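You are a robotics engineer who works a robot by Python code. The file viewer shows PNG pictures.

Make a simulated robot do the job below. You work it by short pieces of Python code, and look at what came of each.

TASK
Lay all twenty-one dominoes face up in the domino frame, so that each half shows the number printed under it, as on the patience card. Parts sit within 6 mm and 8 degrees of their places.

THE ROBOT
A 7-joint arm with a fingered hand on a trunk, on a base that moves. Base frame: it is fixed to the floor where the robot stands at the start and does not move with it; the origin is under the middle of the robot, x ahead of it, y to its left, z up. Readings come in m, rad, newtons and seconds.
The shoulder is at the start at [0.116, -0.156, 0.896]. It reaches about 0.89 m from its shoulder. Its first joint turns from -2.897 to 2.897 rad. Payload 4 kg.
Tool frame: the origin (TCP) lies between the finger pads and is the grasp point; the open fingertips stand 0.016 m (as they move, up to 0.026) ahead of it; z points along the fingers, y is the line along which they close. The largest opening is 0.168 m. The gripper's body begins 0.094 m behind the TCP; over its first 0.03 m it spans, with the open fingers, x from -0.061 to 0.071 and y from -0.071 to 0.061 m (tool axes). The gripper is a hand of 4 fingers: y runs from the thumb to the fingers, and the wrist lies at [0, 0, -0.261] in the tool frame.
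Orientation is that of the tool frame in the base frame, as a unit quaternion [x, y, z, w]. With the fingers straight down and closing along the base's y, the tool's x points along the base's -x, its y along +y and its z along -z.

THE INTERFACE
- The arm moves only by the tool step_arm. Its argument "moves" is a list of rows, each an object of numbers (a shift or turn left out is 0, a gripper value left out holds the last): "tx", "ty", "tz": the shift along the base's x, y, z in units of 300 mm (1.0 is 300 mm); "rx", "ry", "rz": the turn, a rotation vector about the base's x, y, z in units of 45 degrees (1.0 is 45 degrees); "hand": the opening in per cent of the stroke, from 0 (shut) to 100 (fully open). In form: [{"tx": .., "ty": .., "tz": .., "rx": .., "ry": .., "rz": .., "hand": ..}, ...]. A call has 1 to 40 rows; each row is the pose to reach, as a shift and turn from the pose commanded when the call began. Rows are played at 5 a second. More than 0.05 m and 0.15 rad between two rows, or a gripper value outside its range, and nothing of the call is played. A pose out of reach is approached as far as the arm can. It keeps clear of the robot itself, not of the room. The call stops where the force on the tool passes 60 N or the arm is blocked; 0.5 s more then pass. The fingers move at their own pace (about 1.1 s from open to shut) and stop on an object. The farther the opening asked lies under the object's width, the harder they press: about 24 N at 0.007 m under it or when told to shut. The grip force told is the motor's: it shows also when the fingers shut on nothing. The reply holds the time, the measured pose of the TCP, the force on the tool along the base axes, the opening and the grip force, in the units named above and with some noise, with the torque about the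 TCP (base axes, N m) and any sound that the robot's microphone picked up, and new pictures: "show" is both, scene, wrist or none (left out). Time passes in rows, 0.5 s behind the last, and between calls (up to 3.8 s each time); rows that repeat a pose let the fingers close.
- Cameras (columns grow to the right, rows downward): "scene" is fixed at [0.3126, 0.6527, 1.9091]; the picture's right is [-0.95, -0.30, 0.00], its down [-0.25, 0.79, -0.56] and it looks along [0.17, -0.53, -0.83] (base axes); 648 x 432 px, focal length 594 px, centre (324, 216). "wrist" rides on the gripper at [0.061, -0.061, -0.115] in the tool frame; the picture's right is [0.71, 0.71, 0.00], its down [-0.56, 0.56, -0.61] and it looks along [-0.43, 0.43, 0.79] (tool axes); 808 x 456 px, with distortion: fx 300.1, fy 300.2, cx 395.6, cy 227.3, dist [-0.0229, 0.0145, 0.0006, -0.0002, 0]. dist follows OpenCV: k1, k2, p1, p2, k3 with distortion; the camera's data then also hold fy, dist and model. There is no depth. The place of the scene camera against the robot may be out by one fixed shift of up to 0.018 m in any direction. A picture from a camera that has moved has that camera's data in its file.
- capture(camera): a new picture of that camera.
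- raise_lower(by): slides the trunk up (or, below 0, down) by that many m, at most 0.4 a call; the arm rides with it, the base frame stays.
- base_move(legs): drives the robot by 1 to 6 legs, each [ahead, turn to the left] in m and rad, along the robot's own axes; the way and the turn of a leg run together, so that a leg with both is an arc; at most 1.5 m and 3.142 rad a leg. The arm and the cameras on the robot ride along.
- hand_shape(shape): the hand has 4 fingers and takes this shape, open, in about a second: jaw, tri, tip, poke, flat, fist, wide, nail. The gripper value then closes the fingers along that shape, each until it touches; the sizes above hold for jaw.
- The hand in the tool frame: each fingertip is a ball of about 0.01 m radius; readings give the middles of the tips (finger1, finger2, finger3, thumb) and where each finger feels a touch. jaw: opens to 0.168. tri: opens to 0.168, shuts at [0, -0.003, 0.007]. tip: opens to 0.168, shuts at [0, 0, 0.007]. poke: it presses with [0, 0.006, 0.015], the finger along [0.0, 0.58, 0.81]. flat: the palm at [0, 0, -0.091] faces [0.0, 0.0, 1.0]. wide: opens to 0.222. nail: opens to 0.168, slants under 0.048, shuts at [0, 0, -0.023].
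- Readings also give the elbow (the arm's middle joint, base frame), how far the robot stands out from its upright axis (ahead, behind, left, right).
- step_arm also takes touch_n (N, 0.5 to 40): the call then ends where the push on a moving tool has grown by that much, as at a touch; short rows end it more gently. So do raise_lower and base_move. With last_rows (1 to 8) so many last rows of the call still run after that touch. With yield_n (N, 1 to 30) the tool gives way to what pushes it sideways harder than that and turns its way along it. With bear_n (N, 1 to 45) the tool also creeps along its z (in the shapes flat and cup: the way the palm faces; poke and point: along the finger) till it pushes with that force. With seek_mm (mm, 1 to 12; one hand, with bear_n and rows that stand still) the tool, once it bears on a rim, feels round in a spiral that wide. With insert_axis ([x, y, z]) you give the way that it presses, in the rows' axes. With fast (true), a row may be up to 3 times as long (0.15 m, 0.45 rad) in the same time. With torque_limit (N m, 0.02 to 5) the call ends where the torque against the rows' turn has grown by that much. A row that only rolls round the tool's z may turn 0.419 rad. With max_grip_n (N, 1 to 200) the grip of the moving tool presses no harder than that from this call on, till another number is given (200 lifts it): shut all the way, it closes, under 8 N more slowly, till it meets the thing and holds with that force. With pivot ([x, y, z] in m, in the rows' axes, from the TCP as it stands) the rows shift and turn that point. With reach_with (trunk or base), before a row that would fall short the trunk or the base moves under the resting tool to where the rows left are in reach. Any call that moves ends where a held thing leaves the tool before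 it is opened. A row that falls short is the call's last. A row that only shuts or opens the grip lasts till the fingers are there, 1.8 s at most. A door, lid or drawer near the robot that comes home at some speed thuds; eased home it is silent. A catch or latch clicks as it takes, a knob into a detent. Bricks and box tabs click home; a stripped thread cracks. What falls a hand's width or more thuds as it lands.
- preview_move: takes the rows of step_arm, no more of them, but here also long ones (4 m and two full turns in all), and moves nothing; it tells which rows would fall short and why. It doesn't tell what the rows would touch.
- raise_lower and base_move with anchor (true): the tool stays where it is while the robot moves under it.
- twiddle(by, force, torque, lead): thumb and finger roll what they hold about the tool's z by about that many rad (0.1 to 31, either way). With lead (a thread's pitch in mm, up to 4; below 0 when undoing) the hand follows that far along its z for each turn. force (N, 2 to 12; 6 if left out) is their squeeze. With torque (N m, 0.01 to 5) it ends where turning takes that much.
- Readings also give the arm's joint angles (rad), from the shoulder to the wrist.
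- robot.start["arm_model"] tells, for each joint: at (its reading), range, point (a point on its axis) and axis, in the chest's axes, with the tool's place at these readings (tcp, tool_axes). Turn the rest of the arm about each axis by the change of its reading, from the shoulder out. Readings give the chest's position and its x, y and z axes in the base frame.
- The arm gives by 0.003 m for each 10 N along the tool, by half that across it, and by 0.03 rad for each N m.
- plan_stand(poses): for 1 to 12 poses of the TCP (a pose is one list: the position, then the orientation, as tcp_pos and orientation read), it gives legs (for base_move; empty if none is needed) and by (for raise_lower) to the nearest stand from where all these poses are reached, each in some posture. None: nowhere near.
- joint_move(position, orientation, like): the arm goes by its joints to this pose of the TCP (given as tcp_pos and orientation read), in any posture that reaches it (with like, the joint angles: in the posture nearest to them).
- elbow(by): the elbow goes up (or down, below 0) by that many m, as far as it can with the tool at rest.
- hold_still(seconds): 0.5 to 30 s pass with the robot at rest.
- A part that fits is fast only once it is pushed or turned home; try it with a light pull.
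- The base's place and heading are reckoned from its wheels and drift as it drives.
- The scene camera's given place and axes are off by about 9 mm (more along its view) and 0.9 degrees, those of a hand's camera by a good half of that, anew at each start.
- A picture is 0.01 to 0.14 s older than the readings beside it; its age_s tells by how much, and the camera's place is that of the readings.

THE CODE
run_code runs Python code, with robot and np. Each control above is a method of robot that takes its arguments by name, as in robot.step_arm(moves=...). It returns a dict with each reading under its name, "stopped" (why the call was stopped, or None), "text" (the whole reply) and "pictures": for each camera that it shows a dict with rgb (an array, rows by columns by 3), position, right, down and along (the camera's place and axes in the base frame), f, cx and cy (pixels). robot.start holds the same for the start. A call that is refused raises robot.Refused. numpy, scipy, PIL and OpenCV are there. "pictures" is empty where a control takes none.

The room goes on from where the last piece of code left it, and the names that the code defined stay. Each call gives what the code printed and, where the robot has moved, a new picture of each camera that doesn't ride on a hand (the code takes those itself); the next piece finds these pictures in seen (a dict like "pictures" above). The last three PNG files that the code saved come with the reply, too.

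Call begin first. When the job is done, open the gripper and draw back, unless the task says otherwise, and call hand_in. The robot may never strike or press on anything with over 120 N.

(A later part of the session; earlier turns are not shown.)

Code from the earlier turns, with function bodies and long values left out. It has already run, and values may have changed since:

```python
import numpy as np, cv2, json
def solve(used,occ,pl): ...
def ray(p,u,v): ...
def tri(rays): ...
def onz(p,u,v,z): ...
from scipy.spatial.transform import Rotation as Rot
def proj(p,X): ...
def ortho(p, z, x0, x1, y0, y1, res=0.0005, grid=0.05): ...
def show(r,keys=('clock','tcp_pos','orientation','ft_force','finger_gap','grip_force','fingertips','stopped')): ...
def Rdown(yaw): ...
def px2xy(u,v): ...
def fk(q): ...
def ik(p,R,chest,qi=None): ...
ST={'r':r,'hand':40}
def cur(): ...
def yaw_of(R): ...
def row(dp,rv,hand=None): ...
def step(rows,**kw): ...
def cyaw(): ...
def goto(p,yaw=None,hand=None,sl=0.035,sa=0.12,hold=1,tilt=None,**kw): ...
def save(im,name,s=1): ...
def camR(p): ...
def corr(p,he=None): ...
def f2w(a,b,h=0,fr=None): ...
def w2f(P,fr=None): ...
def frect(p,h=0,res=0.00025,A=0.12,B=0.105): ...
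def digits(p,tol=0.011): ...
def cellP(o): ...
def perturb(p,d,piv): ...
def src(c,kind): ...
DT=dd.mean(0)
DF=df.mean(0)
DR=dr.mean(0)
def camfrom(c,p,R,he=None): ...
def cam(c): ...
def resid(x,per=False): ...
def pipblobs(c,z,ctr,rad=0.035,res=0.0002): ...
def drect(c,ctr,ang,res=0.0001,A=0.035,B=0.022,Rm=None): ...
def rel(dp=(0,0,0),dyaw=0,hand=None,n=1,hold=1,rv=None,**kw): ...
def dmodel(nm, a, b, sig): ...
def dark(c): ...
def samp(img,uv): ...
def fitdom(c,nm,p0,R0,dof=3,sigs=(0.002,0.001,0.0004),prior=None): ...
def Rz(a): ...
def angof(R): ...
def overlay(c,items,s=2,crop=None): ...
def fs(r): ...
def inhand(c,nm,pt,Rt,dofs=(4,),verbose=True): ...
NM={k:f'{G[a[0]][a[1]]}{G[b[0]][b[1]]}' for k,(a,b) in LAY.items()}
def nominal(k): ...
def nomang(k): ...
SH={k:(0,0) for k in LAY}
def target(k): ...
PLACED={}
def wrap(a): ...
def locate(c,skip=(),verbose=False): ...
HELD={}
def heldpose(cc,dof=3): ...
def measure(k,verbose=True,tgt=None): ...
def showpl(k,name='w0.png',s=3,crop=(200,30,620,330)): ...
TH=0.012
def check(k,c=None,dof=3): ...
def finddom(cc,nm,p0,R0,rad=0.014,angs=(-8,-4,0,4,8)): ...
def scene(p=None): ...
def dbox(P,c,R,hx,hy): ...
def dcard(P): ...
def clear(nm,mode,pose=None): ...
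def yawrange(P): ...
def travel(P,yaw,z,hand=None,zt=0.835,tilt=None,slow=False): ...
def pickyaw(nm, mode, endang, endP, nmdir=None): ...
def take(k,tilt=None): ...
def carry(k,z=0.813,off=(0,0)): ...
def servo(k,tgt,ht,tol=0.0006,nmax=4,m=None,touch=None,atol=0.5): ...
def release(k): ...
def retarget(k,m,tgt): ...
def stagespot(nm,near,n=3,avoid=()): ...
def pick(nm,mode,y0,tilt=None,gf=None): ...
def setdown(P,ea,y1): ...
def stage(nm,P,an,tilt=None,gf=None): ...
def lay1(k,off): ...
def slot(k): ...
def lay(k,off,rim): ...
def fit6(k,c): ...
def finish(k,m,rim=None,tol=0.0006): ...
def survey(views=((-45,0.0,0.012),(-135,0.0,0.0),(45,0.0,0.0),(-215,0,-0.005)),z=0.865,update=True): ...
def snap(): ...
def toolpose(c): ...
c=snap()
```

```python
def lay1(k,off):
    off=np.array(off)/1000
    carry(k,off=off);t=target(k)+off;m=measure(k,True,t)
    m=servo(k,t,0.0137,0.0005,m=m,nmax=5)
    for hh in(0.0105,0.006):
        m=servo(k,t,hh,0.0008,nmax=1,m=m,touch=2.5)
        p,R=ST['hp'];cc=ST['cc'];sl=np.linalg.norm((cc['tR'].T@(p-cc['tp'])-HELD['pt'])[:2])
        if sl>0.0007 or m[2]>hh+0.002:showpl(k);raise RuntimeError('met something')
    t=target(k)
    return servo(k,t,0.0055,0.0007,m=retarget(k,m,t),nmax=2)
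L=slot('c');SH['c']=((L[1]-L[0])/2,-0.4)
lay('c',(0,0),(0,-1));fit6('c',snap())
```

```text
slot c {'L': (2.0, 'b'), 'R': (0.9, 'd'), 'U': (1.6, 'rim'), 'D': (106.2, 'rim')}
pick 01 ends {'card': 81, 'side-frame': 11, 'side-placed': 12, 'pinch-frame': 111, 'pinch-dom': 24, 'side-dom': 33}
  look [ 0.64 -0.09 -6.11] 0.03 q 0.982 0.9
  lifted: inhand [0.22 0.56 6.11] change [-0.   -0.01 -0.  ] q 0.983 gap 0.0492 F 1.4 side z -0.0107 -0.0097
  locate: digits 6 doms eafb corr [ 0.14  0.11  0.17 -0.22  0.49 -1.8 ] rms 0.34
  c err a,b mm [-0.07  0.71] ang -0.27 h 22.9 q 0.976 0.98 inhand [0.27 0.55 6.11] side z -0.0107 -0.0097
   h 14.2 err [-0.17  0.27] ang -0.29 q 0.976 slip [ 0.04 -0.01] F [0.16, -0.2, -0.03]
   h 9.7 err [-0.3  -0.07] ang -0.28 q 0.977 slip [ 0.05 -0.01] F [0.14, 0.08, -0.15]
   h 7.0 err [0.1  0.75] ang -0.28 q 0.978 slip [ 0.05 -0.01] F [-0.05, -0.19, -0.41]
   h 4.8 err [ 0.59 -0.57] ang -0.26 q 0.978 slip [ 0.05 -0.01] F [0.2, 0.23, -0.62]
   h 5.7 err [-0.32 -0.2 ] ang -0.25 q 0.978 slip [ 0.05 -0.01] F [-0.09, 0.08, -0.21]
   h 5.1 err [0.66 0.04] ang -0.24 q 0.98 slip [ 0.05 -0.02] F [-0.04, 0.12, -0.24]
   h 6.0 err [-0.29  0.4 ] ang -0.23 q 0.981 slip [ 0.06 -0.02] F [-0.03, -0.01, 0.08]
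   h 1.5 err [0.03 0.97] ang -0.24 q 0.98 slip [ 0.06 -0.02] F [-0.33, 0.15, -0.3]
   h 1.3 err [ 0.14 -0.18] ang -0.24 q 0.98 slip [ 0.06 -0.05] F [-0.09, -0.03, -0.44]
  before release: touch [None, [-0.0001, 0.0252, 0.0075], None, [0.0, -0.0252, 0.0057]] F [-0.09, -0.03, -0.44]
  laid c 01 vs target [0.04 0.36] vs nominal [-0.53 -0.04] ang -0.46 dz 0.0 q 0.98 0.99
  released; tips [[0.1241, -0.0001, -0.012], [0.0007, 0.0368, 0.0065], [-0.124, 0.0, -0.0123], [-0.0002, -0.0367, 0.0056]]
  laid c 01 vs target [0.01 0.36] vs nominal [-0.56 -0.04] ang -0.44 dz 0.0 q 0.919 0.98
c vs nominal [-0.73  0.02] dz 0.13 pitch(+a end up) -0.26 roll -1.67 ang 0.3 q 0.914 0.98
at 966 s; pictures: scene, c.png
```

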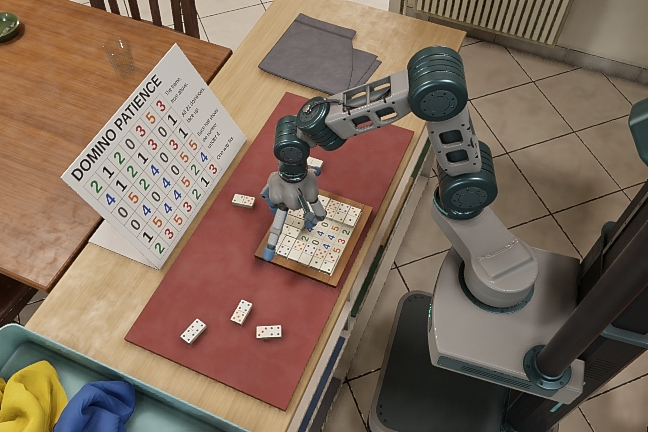

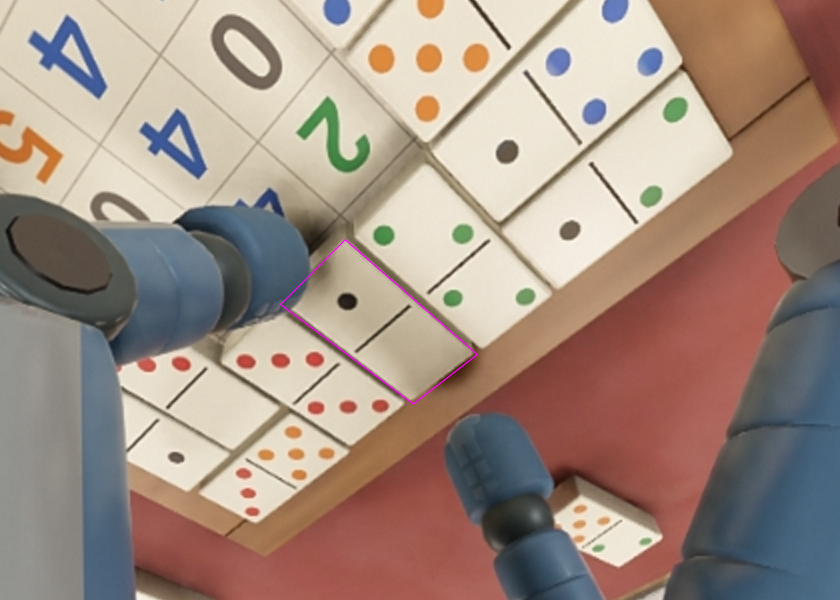

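```python
SH.update(p=(-1.2,0.4),r=(1.4,0.4))
slot('p');lay('p',(1.5,0),(0,1));fit6('p',snap())
slot('r');lay('r',(-1.5,0),(0,1));fit6('r',snap())
```

```text
slot p {'L': (2.0, 't'), 'R': (54.6, 'u'), 'U': (55.5, 'b'), 'D': (1.6, 'rim')}
pick 45 ends {'card': 89, 'side-frame': 143, 'side-placed': 144, 'pinch-frame': 79, 'pinch-dom': 40, 'side-dom': 8}
  look [ 0.46 -1.06 -6.18] 0.07 q 0.973 0.95
  lifted: inhand [0.56 0.98 6.19] change [ 0.11 -0.09  0.  ] q 0.968 gap 0.047 F 1.5 side z -0.0104 -0.0087
  locate: digits 3 doms ghnseimotb corr [ 0.25  0.02 -0.34  0.21 -0.08 -0.55] rms 0.07
  p err a,b mm [0.05 0.12] ang -0.29 h 22.0 q 0.956 0.96 inhand [0.7  0.89 6.19] side z -0.0104 -0.0087
   h 13.5 err [0.41 0.9 ] ang -0.3 q 0.957 slip [ 0.14 -0.1 ] F [0.11, 0.22, -0.2]
   h 13.4 err [-0.02 -0.02] ang 0.2 q 0.957 slip [ 0.14 -0.1 ] F [-0.31, 0.05, -0.39]
   h 10.7 err [-0.09 -0.14] ang 0.2 q 0.955 slip [ 0.14 -0.1 ] F [-0.07, -0.41, -0.72]
   h 5.4 err [0.18 0.35] ang 0.19 q 0.958 slip [ 0.14 -0.11] F [-0.07, -0.06, -0.29]
   h 5.4 err [0.06 0.59] ang 0.19 q 0.958 slip [ 0.14 -0.11] F [-0.3, 0.21, -0.19]
   h 5.8 err [0.05 0.41] ang 0.16 q 0.961 slip [ 0.15 -0.12] F [0.14, -0.14, -0.43]
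   h 1.8 err [-0.31 -0.49] ang 0.17 q 0.961 slip [ 0.16 -0.12] F [0.15, -0.27, -0.1]
   h 1.7 err [0.49 0.23] ang 0.17 q 0.961 slip [ 0.16 -0.12] F [-0.17, -0.23, -0.15]
  before release: touch [None, [0.0001, 0.0261, 0.006], None, [-0.0002, -0.0244, 0.0079]] F [-0.17, -0.23, -0.15]
  laid p 45 vs target [ 0.78 -0.25] vs nominal [-0.42  0.15] ang 0.51 dz 0.0 q 0.968 0.99
  released; tips [[0.1231, -0.0001, -0.0118], [0.0004, 0.0375, 0.0063], [-0.1243, -0.0011, -0.0138], [-0.0004, -0.037, 0.0074]]
  laid p 45 vs target [ 0.81 -0.27] vs nominal [-0.39  0.13] ang 0.47 dz 0.0 q 0.969 0.98
p vs nominal [-0.34  0.1 ] dz -0.11 pitch(+a end up) -0.77 roll -0.84 ang 0.79 q 0.971 0.98
slot r {'L': (27.5, 'p'), 'R': (2.3, 'u'), 'U': (54.0, 'd'), 'D': (1.6, 'rim')}
Traceback (most recent call last):
  File "code56", line 4, in <module>
    slot('r');lay('r',(-1.5,0),(0,1));fit6('r',snap())
              ~~~^^^^^^^^^^^^^^^^^^^^
  File "code43", line 16, in lay
    take(k);m=lay1(k,off);m=finish(k,m,rim)
    ~~~~^^^
  File "code30", line 58, in take
    y0,y1,ea2=pickyaw(nm,'ends',ea,f2w(*target(k)))
              ~~~~~~~^^^^^^^^^^^^^^^^^^^^^^^^^^^^^^
  File "code30", line 23, in pickyaw
    return best[1:]
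           ~~~~^^^^
TypeError: 'NoneType' object is not subscriptable
at 1003 s; pictures: scene, p.png
```

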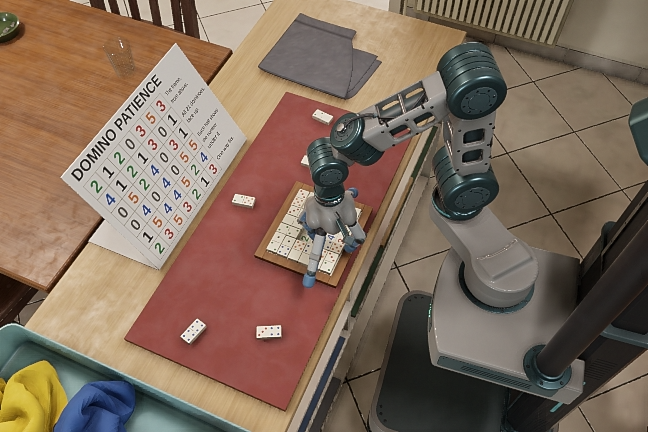

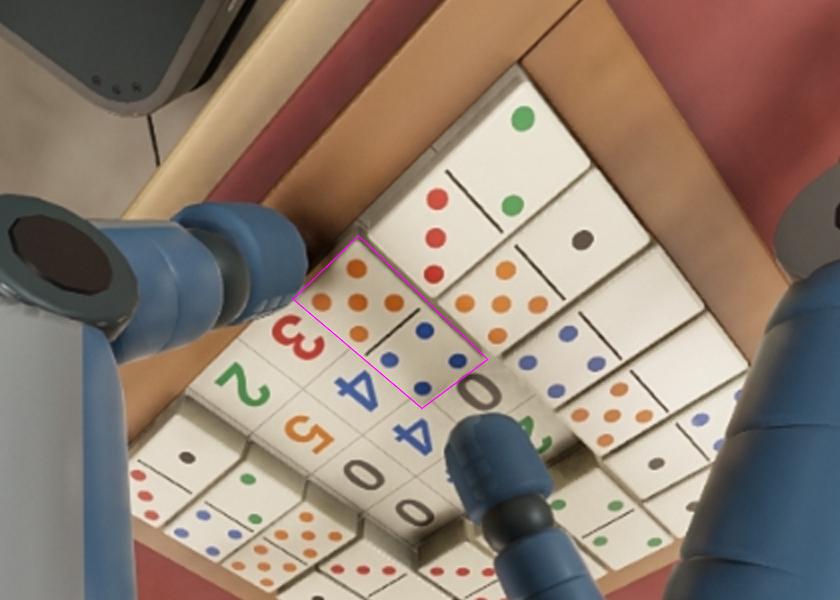

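```python
y0,y1,ea=pickyaw('25','ends',-135,(0.62,-0.295));print(y0,y1,ea)
pick('25','ends',y0);setdown((0.62,-0.295),ea,y1)
lay('r',(-1.5,0),(0,1));fit6('r',snap())
```

```text
-86.16662505208257 -45.0 -135
pick 25 ends {'card': 38, 'side-frame': 82, 'side-placed': 83, 'pinch-frame': 41, 'pinch-dom': 143, 'side-dom': 94}
  look [ 0.93  0.2  -6.28] -0.04 q 0.973 0.98
  lifted: inhand [0.16 0.96 6.28] change [ 0.01 -0.01 -0.  ] q 0.971 gap 0.0467 F 1.5 side z -0.0084 -0.0095
  set down 25 [ 0.6195 -0.2947  0.7745] -135.1 0.991
pick 25 ends {'card': 144, 'side-frame': 83, 'side-placed': 84, 'pinch-frame': 110, 'pinch-dom': 25, 'side-dom': 15}
  look [-0.4  -0.15 -6.33] 0.24 q 0.989 0.97
  lifted: inhand [-0.21  0.37  6.33] change [ 0.01 -0.01  0.  ] q 0.988 gap 0.0465 F 2.1 side z -0.0102 -0.0095
  locate: digits 6 doms hnotdcp corr [-0.22  0.    0.09 -0.62  0.36  0.35] rms 0.09
  r err a,b mm [-0.3   0.33] ang 0.12 h 21.7 q 0.97 0.95 inhand [-0.04  0.33  6.33] side z -0.0102 -0.0095
   h 14.0 err [ 0.68 -0.07] ang 0.12 q 0.97 slip [ 0.17 -0.04] F [0.01, 0.43, -0.11]
   h 14.0 err [ 0.66 -0.07] ang 0.12 q 0.969 slip [ 0.17 -0.04] F [0.19, 0.26, -0.06]
   h 12.9 err [-0.65 -0.57] ang 0.1 q 0.969 slip [ 0.17 -0.04] F [0.26, 0.32, -0.09]
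   h 13.8 err [-0.65 -0.58] ang 0.11 q 0.969 slip [ 0.17 -0.04] F [0.23, 0.05, 0.04]
   h 13.6 err [-0.24  0.33] ang 0.12 q 0.969 slip [ 0.17 -0.04] F [0.18, -0.44, 0.11]
   h 10.9 err [-0.27  0.23] ang 0.11 q 0.97 slip [ 0.17 -0.04] F [-0.02, -0.05, -0.29]
   h 5.9 err [ 0.08 -0.46] ang 0.12 q 0.97 slip [ 0.17 -0.04] F [0.24, -0.14, -0.56]
   h 5.8 err [-0.11  0.01] ang 0.11 q 0.97 slip [ 0.17 -0.04] F [0.08, -0.17, 0.16]
   h 5.3 err [0.22 0.03] ang 0.06 q 0.973 slip [ 0.17 -0.04] F [-0.12, 0.02, -0.53]
   h 2.7 err [-0.14  0.21] ang 0.07 q 0.973 slip [ 0.17 -0.04] F [-0.32, 0.29, 0.11]
   h 1.6 err [ 0.3  -0.21] ang -0.02 q 0.974 slip [0.1  0.05] F [0.11, 0.26, 0.58]
  before release: touch [None, [0.0001, 0.0259, 0.0075], None, [-0.0007, -0.0244, 0.0066]] F [0.11, 0.26, 0.58]
  laid r 52 vs target [ 0.45 -0.21] vs nominal [1.85 0.19] ang 0.0 dz 0.0 q 0.976 1.0
  released; tips [[0.1233, -0.0001, -0.0119], [0.0006, 0.0382, 0.0071], [-0.1239, 0.0009, -0.0117], [-0.0002, -0.037, 0.0072]]
  laid r 52 vs target [ 0.45 -0.21] vs nominal [1.85 0.19] ang 0.02 dz 0.0 q 0.98 0.97
r vs nominal [1.78 0.3 ] dz 0.2 pitch(+a end up) -0.76 roll -1.22 ang 0.44 q 0.985 0.97
at 1071 s; pictures: scene, r.png
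```

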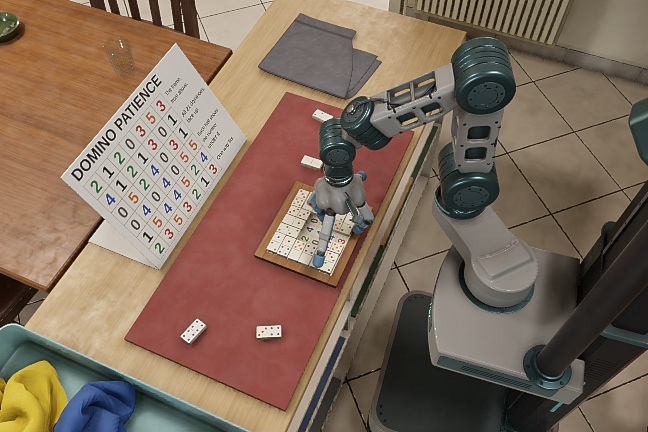

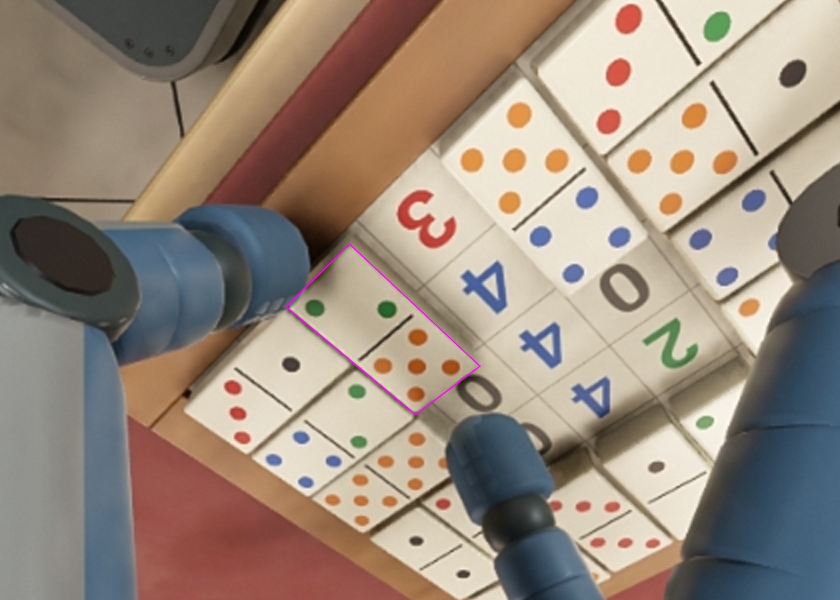

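```python
L=slot('q');SH['q']=((L[1]-L[0])/2-0.2,0.4)
nm='34';ea=nomang('q')+180
try:
    print(pickyaw(nm,'ends',ea,f2w(*target('q'))))
except TypeError:
    print('two stages')
    y0,y1,e2=pickyaw(nm,'ends',-135,(0.62,-0.295));pick(nm,'ends',y0);setdown((0.62,-0.295),e2,y1)
lay('q',(0,0),(0,1));fit6('q',snap())
cs=survey()
save(np.hstack([frect(cs[0],TH,0.0003),frect(cs[1],TH,0.0003)]),'w0.png')
for k in 'kjl':slot(k)
```

```text
slot q {'L': (1.4, 'p'), 'R': (3.0, 'r'), 'U': (54.6, 'c'), 'D': (1.6, 'rim')}
(np.float64(109.99131322612425), np.float64(-96.32558315723088), np.float64(353.6744168427691))
pick 34 ends {'card': 211, 'side-frame': 46, 'side-placed': 47, 'pinch-frame': 119, 'pinch-dom': 80, 'side-dom': 148}
  look [ 0.34  0.18 -5.96] 0.12 q 0.98 0.91
  lifted: inhand [-0.05 -0.35  5.96] change [ 0.   -0.01  0.  ] q 0.98 gap 0.0471 F 1.7 side z -0.0099 -0.0101
  locate: digits 2 doms ghnsumotbcp corr [ 0.17  0.06  0.07 -0.39 -0.52 -0.31] rms 0.1
  q err a,b mm [-2.33 -1.46] ang 0.3 h 22.7 q 0.959 0.95 inhand [-0.01 -0.4   5.96] side z -0.0099 -0.0101
   h 13.9 err [0.39 0.56] ang 0.31 q 0.961 slip [ 0.03 -0.05] F [0.0, 0.08, -0.06]
   h 13.7 err [0.29 0.16] ang -0.2 q 0.961 slip [ 0.04 -0.05] F [-0.01, 0.17, -0.34]
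   h 11.0 err [0.25 0.09] ang -0.18 q 0.961 slip [ 0.04 -0.05] F [0.03, -0.12, -0.05]
   h 5.8 err [ 0.36 -0.08] ang -0.19 q 0.961 slip [ 0.04 -0.05] F [-0.12, -0.25, -0.29]
   h 5.6 err [-0.32  0.02] ang -0.24 q 0.964 slip [ 0.05 -0.05] F [0.06, -0.35, -0.12]
STOPPED stopped in row 4: the force on the tool changed by as much as was asked; the commanded pose now lies on the row's line, as far along as the tool got
   h 1.2 err [ 0.28 -0.52] ang -0.27 q 0.962 slip [-0.04 -0.  ] F [0.0, -0.13, 0.69]
   h 2.1 err [-0.34 -0.27] ang -0.26 q 0.964 slip [ 0.04 -0.05] F [0.17, 0.18, -0.26]
  before release: touch [None, [0.0003, 0.0254, 0.0076], None, [0.0008, -0.025, 0.0071]] F [0.17, 0.18, -0.26]
  laid q 43 vs target [-0.23 -0.46] vs nominal [ 0.4  -0.06] ang -0.12 dz 0.0 q 0.965 0.99
  released; tips [[0.1243, 0.0005, -0.0136], [0.0001, 0.0376, 0.0072], [-0.124, 0.0007, -0.0133], [0.0001, -0.0368, 0.0065]]
  laid q 43 vs target [-0.2  -0.47] vs nominal [ 0.43 -0.07] ang -0.05 dz 0.0 q 0.967 0.96
q vs nominal [ 0.45 -0.07] dz -0.04 pitch(+a end up) -0.79 roll -1.01 ang 0.35 q 0.968 0.96
g 03 vs nominal [0.35 0.56] ang -0.28 moved 0.03 dz halves [-0.   -0.04] q [0.97, 0.97, 0.98, 0.99]
h 11 vs nominal [0.33 0.02] ang -0.12 moved 0.05 dz halves [-0.01 -0.03] q [0.98, 0.97, 0.98]
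n 55 vs nominal [0.41 0.63] ang -0.09 moved 0.02 dz halves [0.03 0.07] q [0.95, 0.96, 0.99, 0.97]
s 24 vs nominal [ 0.66 -0.4 ] ang -0.07 moved 0.01 dz halves [-0.03 -0.02] q [0.96, 0.98, 0.96]
u 13 vs nominal [ 0.54 -0.44] ang 0.06 moved 0.02 dz halves [ 0.02 -0.  ] q [0.98, 0.97, 0.98, 0.97]
e 53 vs nominal [-0.77 -0.28] ang -0.21 moved 0.07 dz halves [-0.02 -0.08] q [0.97, 0.97, 0.99]
a 21 vs nominal [-0.08 -0.09] ang -0.06 moved 0.53 dz halves [-0.1  -0.05] q [0.97, 0.98, 0.97]
f 41 vs nominal [-0.96 -0.34] ang 0.05 moved 0.07 dz halves [-0.01  0.01] q [0.95, 0.97, 0.95, 0.98]
i 05 vs nominal [-1.23 -0.25] ang 0.32 moved 0.04 dz halves [-0.03 -0.04] q [0.98, 0.99, 0.97]
m 04 vs nominal [-1.32 -0.79] ang 0.06 moved 0.05 dz halves [-0.05  0.02] q [0.97, 0.95, 0.97]
o 15 vs nominal [-0.63 -0.61] ang 0.21 moved 0.01 dz halves [-0.04  0.01] q [0.99, 0.96, 0.97]
t 23 vs nominal [-0.31 -1.25] ang 0.32 moved 0.06 dz halves [ 0.02 -0.01] q [0.99, 0.96, 0.98]
d 33 vs nominal [-0.07  0.65] ang 0.59 moved 0.05 dz halves [-0.01 -0.02] q [0.96, 0.98, 0.99, 0.99]
b 22 vs nominal [-0.95 -0.84] ang -0.03 moved 0.09 dz halves [-0.01  0.03] q [0.96, 0.99, 0.98, 0.98]
c 01 vs nominal [-0.58 -0.06] ang -0.42 moved 0.03 dz halves [-0.06  0.03] q [0.92, 0.98, 0.99, 0.98]
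p 45 vs nominal [-0.39  0.11] ang 0.49 moved 0.03 dz halves [-0.01  0.02] q [0.99, 0.98, 0.97, 0.97]
r 52 vs nominal [1.87 0.19] ang -0.03 moved 0.02 dz halves [0.01 0.01] q [0.99, 0.98, 0.99, 0.97]
q 43 vs nominal [ 0.45 -0.08] ang -0.11 moved 0.02 dz halves [0. 0.] q [0.98, 0.98, 0.98, 0.96]
slot k {'L': (29.1, 'i'), 'R': (27.6, 'g'), 'U': (2.3, 'c'), 'D': (2.2, 'q')}
slot j {'L': (2.9, 'i'), 'R': (53.7, 'g'), 'U': (3.2, 'b'), 'D': (2.3, 'p')}
slot l {'L': (55.3, 'i'), 'R': (1.4, 'g'), 'U': (1.6, 'd'), 'D': (2.5, 'r')}
at 1137 s; pictures: scene, q.png, w0.png
```

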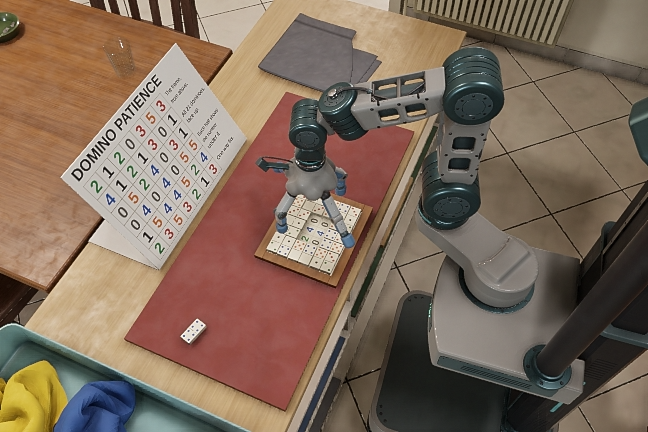

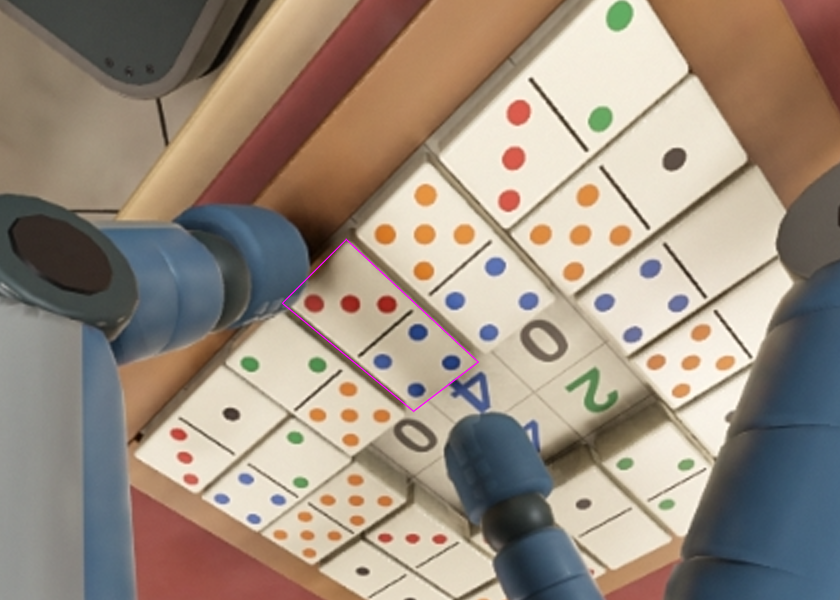

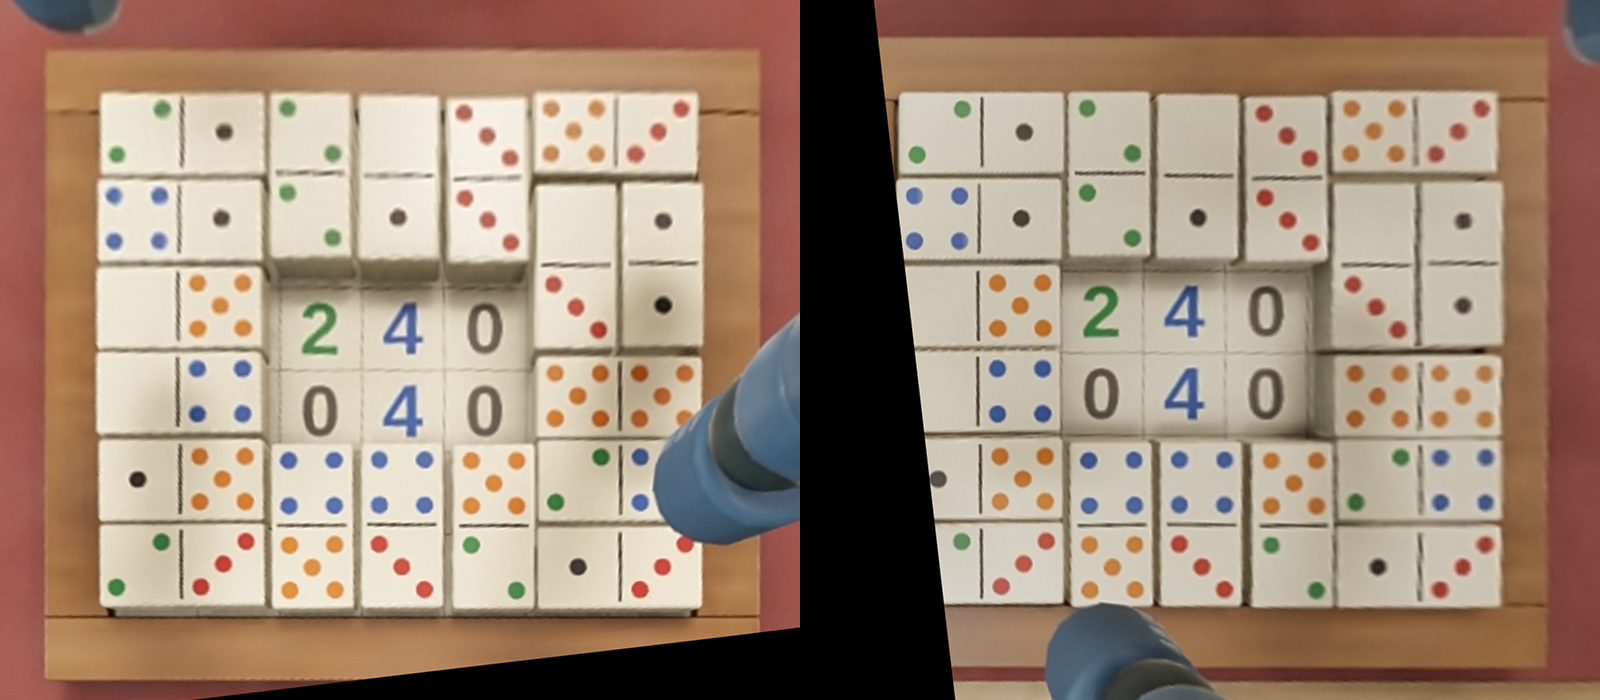

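```python
def take(k,tilt=None,mode='ends'):
    nm=''.join(sorted(NM[k]));ea=nomang(k)+(0 if nm==NM[k] else 180)
    y0,y1,ea2=pickyaw(nm,mode,ea,f2w(*target(k)))
    pick(nm,mode,y0,tilt)
    if abs(wrap(ea2-nomang(k)))>90:HELD['Rt']=HELD['Rt']@Rz(180);ST['hp']=(ST['hp'][0],ST['hp'][1]@Rz(180))
    HELD['nm']=NM[k];HELD['y1']=y1
SH['k']=(-0.75,0)
take('k',mode='side');m=lay1('k',(0,0));m=finish('k',m,None,tol=0.0005);showpl('k')
```

```text
pick 44 side {'card': 128, 'side-frame': 99, 'side-placed': 101, 'pinch-frame': 199, 'pinch-dom': 475, 'side-dom': 359}
  look [ 1.98 -0.93 -6.12] -0.03 q 0.953 0.93
  lifted: inhand [-0.19  2.15  6.13] change [ 0.04  0.   -0.  ] q 0.953 gap 0.0215 F 1.7 side z -0.0102 -0.0097
  locate: digits 0 doms ghuimdbc corr [ 0.42  0.36  0.28 -0.18 -0.34  0.81] rms 0.06
  k err a,b mm [-0.07  1.  ] ang 0.14 h 21.3 q 0.96 0.99 inhand [-0.07  2.21  6.13] side z -0.0102 -0.0097
   h 13.7 err [-0.16  0.74] ang 0.14 q 0.959 slip [0.12 0.05] F [-0.18, 0.12, 0.05]
   h 13.7 err [-0.15  0.73] ang 0.13 q 0.959 slip [0.12 0.06] F [0.23, -0.17, -0.33]
   h 14.5 err [ 0.37 -0.6 ] ang 0.14 q 0.96 slip [0.11 0.06] F [0.02, 0.06, -0.33]
   h 13.4 err [-0.57 -0.23] ang 0.14 q 0.96 slip [0.12 0.05] F [0.19, 0.18, 0.14]
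   h 13.4 err [-0.57 -0.25] ang 0.13 q 0.959 slip [0.12 0.06] F [0.12, 0.34, -0.02]
   h 11.0 err [ 0.37 -0.8 ] ang 0.14 q 0.96 slip [0.12 0.05] F [-0.05, 0.12, -0.07]
   h 5.3 err [0.81 0.17] ang 0.15 q 0.959 slip [0.12 0.05] F [-0.03, -0.27, 0.01]
   h 6.0 err [-0.08  0.57] ang 0.15 q 0.959 slip [0.12 0.05] F [-0.21, 0.08, -0.43]
   h 0.6 err [-0.49 -0.23] ang 0.16 q 0.96 slip [0.12 0.05] F [0.02, 0.05, -0.81]
   h 0.6 err [-0.42 -0.19] ang 0.15 q 0.96 slip [0.12 0.05] F [-0.28, 0.27, -0.38]
  before release: touch [None, [-0.0001, 0.014, 0.0074], None, [-0.0006, -0.0103, 0.0074]] F [-0.28, 0.27, -0.38]
at 1172 s; pictures: scene, w0.png
```

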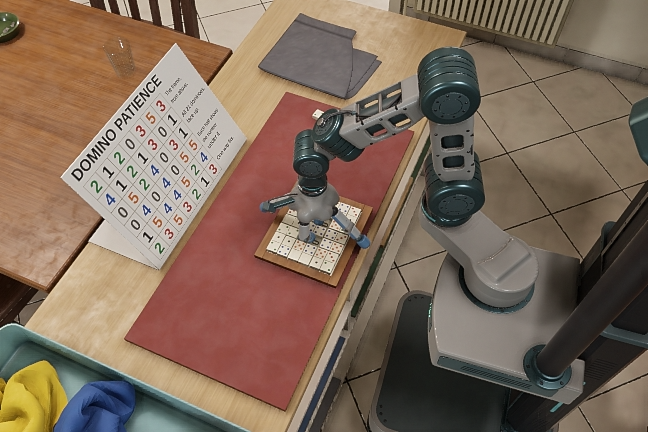

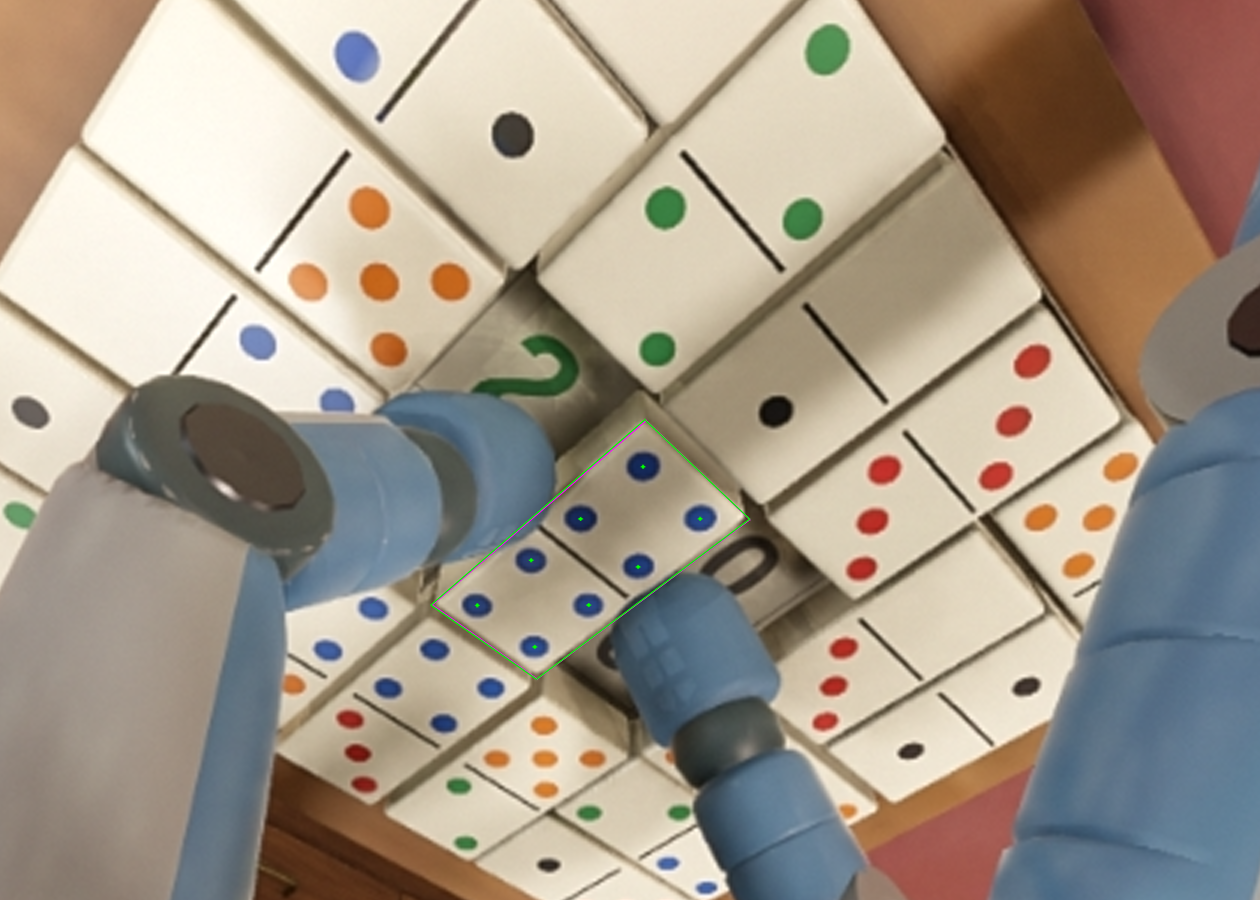

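```python
yv=ST['cc']['tR'][:,1]
r=rel(hand=18.5,hold=3);HELD.clear();fs(r)
rel([yv[0]*0.0015,yv[1]*0.0015,0.0005],n=1,hold=1)
c=snap();check('k',c)
rel([0,0,0.018],n=4,hold=1);c=snap();p,R,q=check('k',c);PLACED['k']=(p,R);showpl('k')
for k in 'jl':slot(k)
print(clear('02','ends'),clear('00','ends'),clear('00','side'))
```

```text
1173.2 gap 0.0298 F 0.1 [[0.1239, 0.0006, -0.0125], [-0.0004, 0.026, 0.0068], [-0.1233, -0.0007, -0.0122], [0.0, -0.0249, 0.0067]] None [-0.3, 0.2, -0.8]
  laid k 44 vs target [-0.59 -0.3 ] vs nominal [-1.34 -0.3 ] ang 0.19 dz 0.0 q 0.96 1.0
  laid k 44 vs target [-0.59 -0.3 ] vs nominal [-1.34 -0.3 ] ang 0.21 dz 0.0 q 0.946 0.99
slot j {'L': (2.9, 'i'), 'R': (-0.3, 'k'), 'U': (3.2, 'b'), 'D': (2.3, 'p')}
slot l {'L': (2.4, 'k'), 'R': (1.4, 'g'), 'U': (1.6, 'd'), 'D': (2.5, 'r')}
{'card': 123, 'side-frame': 127, 'side-placed': 129, 'pinch-frame': 206, 'pinch-dom': 122, 'side-dom': 25} {'card': 126, 'side-frame': -2, 'side-placed': -1, 'pinch-frame': 61, 'pinch-dom': 128, 'side-dom': 6} {'card': 62, 'side-frame': 84, 'side-placed': 85, 'pinch-frame': 32, 'pinch-dom': 97, 'side-dom': 143}
at 1176 s; pictures: scene, w0.png
```

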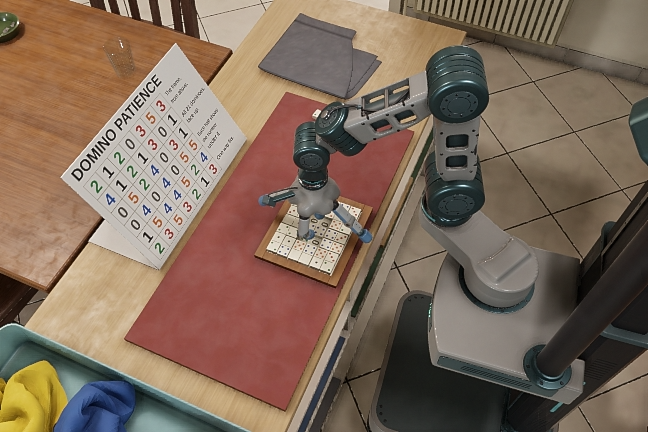

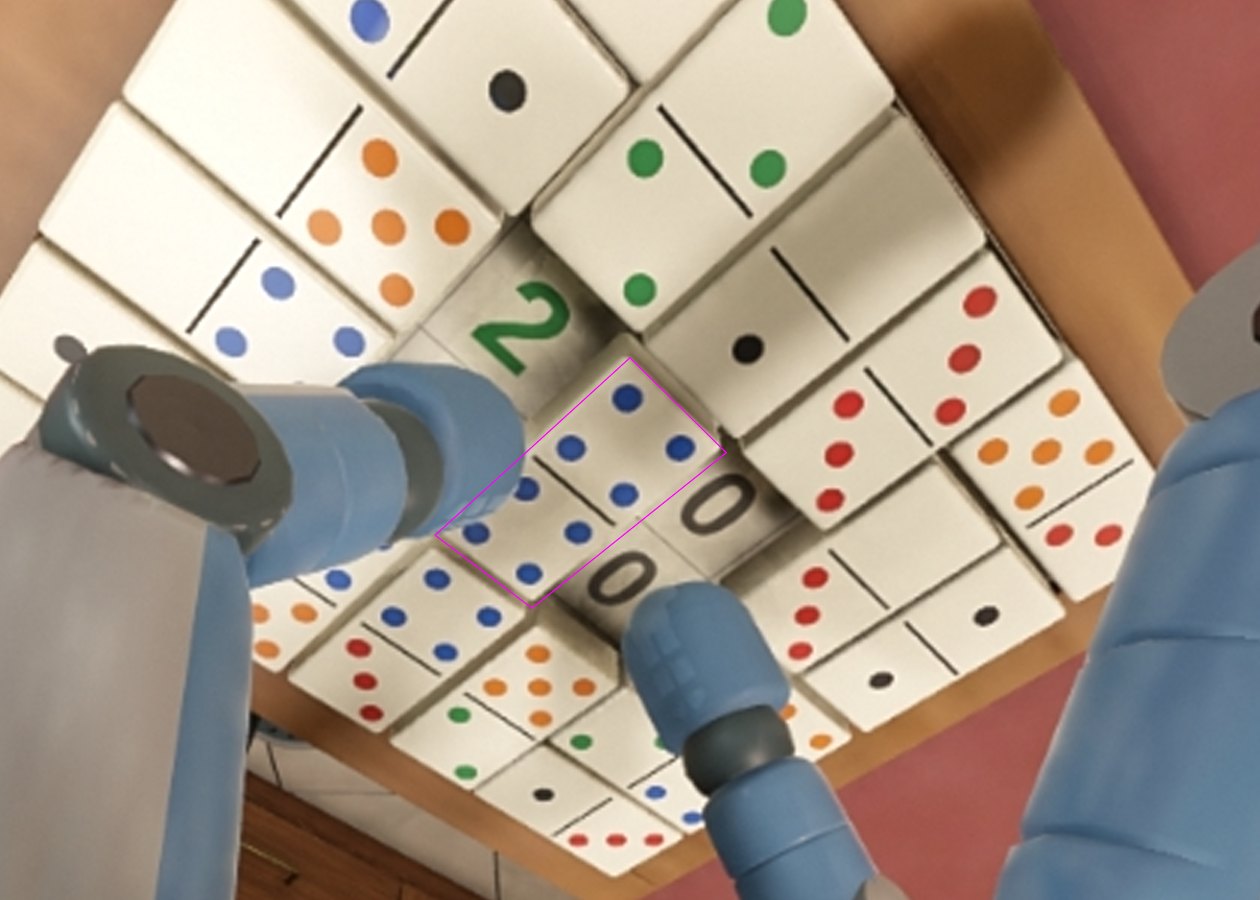

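```python
av=f2w(1,0)-f2w(0,0);print(av,yv)
SH['k']=(-0.7,-0.3)
r=rel([0,0,-0.0165],n=8,hold=2,touch_n=2.5);fs(r)
c=snap();p,R,q=check('k',c);cc=ST['cc'];print(np.round(cc['tR'].T@(p-cc['tp'])*1000,2))
gapm=(cc['tR'].T@(p-cc['tp']))[1]-0.0125+0.0155;print(gapm)
rel(av*(gapm-0.0006),n=2,hold=2);tot=gapm-0.0006
for i in range(6):
    c=snap();p,R,q=check('k',c);e=(w2f(p)-target('k'))[0]
    if e>-0.00025:break
    rel(av*0.0004,n=1,hold=2);tot+=0.0004
rel(-av*0.0025,n=1,hold=1)
rel([0,0,0.018],n=4,hold=1);c=snap();p,R,q=check('k',c);PLACED['k']=(p,R)
for k in 'jl':slot(k)
```

```text
[-0.11017811 -0.99391186  0.        ] [-0.10641396 -0.99431893  0.00243687]
1178.0 gap 0.0298 F 0.1 [[0.1239, 0.0006, -0.0125], [-0.0004, 0.026, 0.0068], [-0.1233, -0.0007, -0.0122], [0.0, -0.0249, 0.0067]] None [-0.3, 0.5, 0.0]
  laid k 44 vs target [-0.65  0.  ] vs nominal [-1.35 -0.3 ] ang 0.2 dz 0.0 q 0.962 1.0
[ 0.35 -0.39  8.63]
0.002606174300730353
  laid k 44 vs target [-0.65  0.01] vs nominal [-1.35 -0.29] ang 0.21 dz 0.0 q 0.965 1.0
  laid k 44 vs target [-0.65  0.01] vs nominal [-1.35 -0.29] ang 0.2 dz 0.0 q 0.965 1.0
  laid k 44 vs target [-0.65 -0.02] vs nominal [-1.35 -0.32] ang 0.16 dz 0.0 q 0.964 1.0
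  laid k 44 vs target [-0.66  0.  ] vs nominal [-1.36 -0.3 ] ang 0.2 dz 0.0 q 0.964 1.0
  laid k 44 vs target [-0.66  0.  ] vs nominal [-1.36 -0.3 ] ang 0.2 dz 0.0 q 0.965 1.0
  laid k 44 vs target [-0.66  0.  ] vs nominal [-1.36 -0.3 ] ang 0.2 dz 0.0 q 0.964 1.0
  laid k 44 vs target [-0.39 -0.05] vs nominal [-1.09 -0.35] ang 0.17 dz 0.0 q 0.932 1.0
slot j {'L': (2.9, 'i'), 'R': (0.0, 'k'), 'U': (3.2, 'b'), 'D': (2.3, 'p')}
slot l {'L': (2.2, 'k'), 'R': (1.4, 'g'), 'U': (1.6, 'd'), 'D': (2.5, 'r')}
at 1189 s; pictures: scene
```

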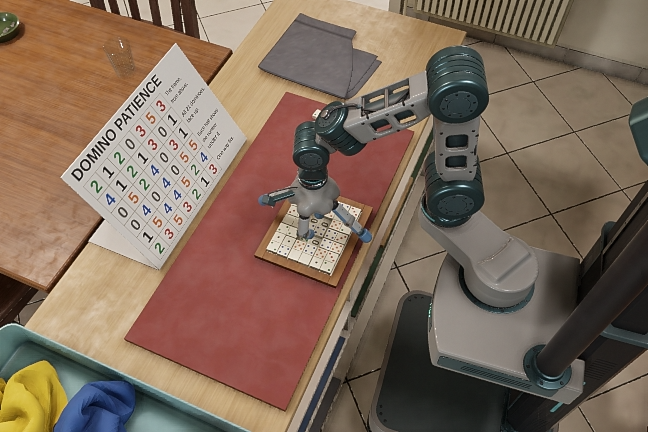

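```python
L=slot('j');SH['j']=((L[1]-L[0])/2,(L[3]-L[2])/2)
ZG=0.7828;GF=2.5
take('j')
rel([0,0,-0.014],n=3,hold=1)
for i in range(2):
    rel([0.02,0,0],dyaw=6,n=1,hold=0);rel([-0.02,0,0],dyaw=-6,n=1,hold=2)
robot.hold_still(seconds=5)
c=snap();cc=cam(c);fs(ST['r'])
for dof in(3,4,6):
    p,R,q,vis=heldpose(cc,dof);print(dof,np.round(cc['tR'].T@(p-cc['tp'])*1000,2),np.round(Rot.from_matrix(R).as_euler('xyz',degrees=True),2),round(q,3))
save(overlay(cc,[('20',p,R,(0,255,0))],4,(280,100,520,290)),'w0.png')
```

```text
slot j {'L': (2.9, 'i'), 'R': (0.0, 'k'), 'U': (3.2, 'b'), 'D': (2.3, 'p')}
pick 02 ends {'card': 123, 'side-frame': 127, 'side-placed': 129, 'pinch-frame': 206, 'pinch-dom': 122, 'side-dom': 25}
  look [ 0.99  0.38 -7.85] -0.22 q 0.964 0.96
  lifted: inhand [0.61 0.83 7.85] change [ 0.03 -0.06 -0.  ] q 0.966 gap 0.0447 F 2.5 side z -0.0051 -0.0046
1213.5 gap 0.0447 F 2.3 [[0.1131, 0.0001, -0.0051], [-0.0008, 0.0328, 0.0066], [-0.1138, -0.0002, -0.0046], [0.0002, -0.0315, 0.0067]] [None, [-0.0003, 0.0262, 0.0077], None, [0.0003, -0.0235, 0.0085]] [-0.2, 0.9, -0.3]
3 [0.66 0.75 7.85] [3.0000e-02 6.0000e-02 1.6492e+02] 0.966
4 [1.13 0.26 6.92] [3.0000e-02 6.0000e-02 1.6491e+02] 0.971
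6 [0.85 0.61 7.63] [  0.46   0.91 164.89] 0.972
at 1214 s; pictures: scene, w0.png
```

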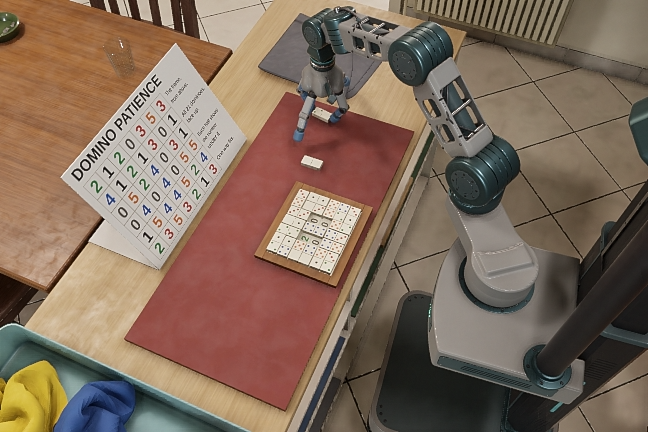

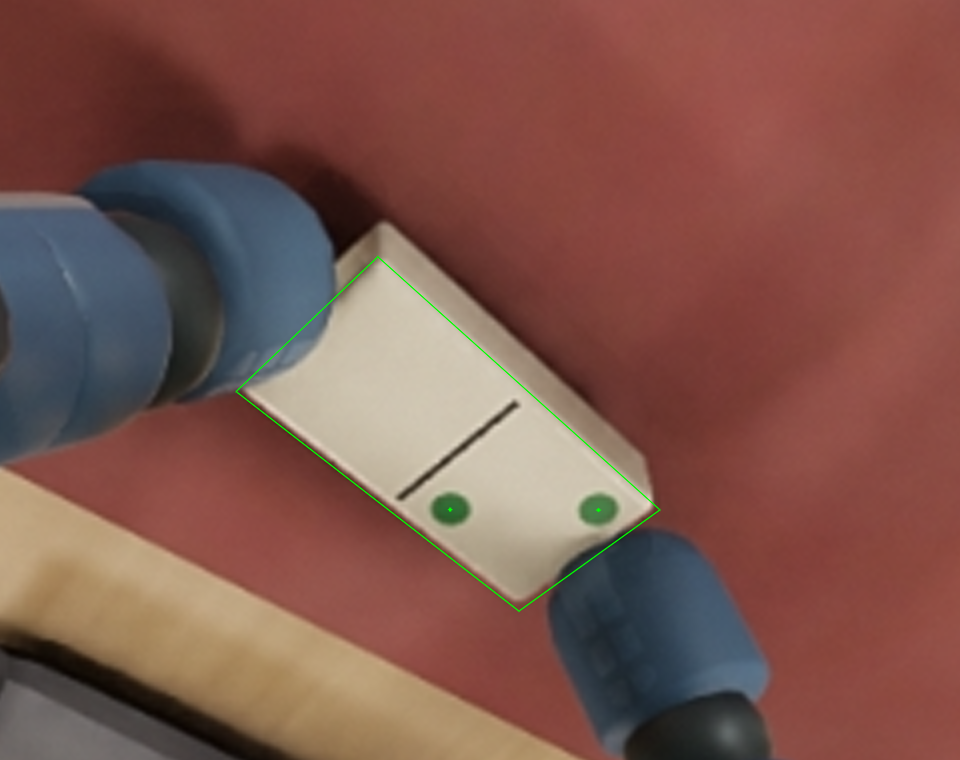

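```python
def enter(k):
    carry(k,z=0.815);t=target(k);m=measure(k,True,t)
    m=servo(k,t,0.0135,0.00045,m=m,nmax=6)
    hf=TH-(HELD['pt'][2]+TH-0.0172)+0.0004
    m=servo(k,t,hf,0.0006,nmax=1,m=m,touch=1.5)
    print('hf',hf);fs(ST['r']);showpl(k);return m,hf
m,hf=enter('j')
```

```text
locate: digits 2 doms gheafimotd corr [-0.38 -0.01 -0.09 -0.05  0.09 -0.61] rms 0.07
  j err a,b mm [-0.88  0.39] ang 0.21 h 23.5 q 0.928 0.93 inhand [0.94 0.71 7.85] side z -0.0051 -0.0046
   h 12.9 err [ 0.05 -0.17] ang 0.21 q 0.963 slip [ 0.31 -0.14] F [-0.35, -0.15, -0.14]
   h 9.9 err [0.36 0.56] ang 0.21 q 0.965 slip [ 0.31 -0.14] F [0.12, 0.26, -0.26]
hf 0.009750642338671843
1222.6 gap 0.0446 F 2.6 [[0.1131, 0.0001, -0.0051], [-0.0008, 0.0328, 0.0066], [-0.1138, -0.0002, -0.0046], [0.0002, -0.0315, 0.0067]] [None, [-0.0003, 0.026, 0.0085], None, [0.0007, -0.0237, 0.0088]] [-0.3, -0.9, -1.2]
at 1223 s; pictures: scene, w0.png
```

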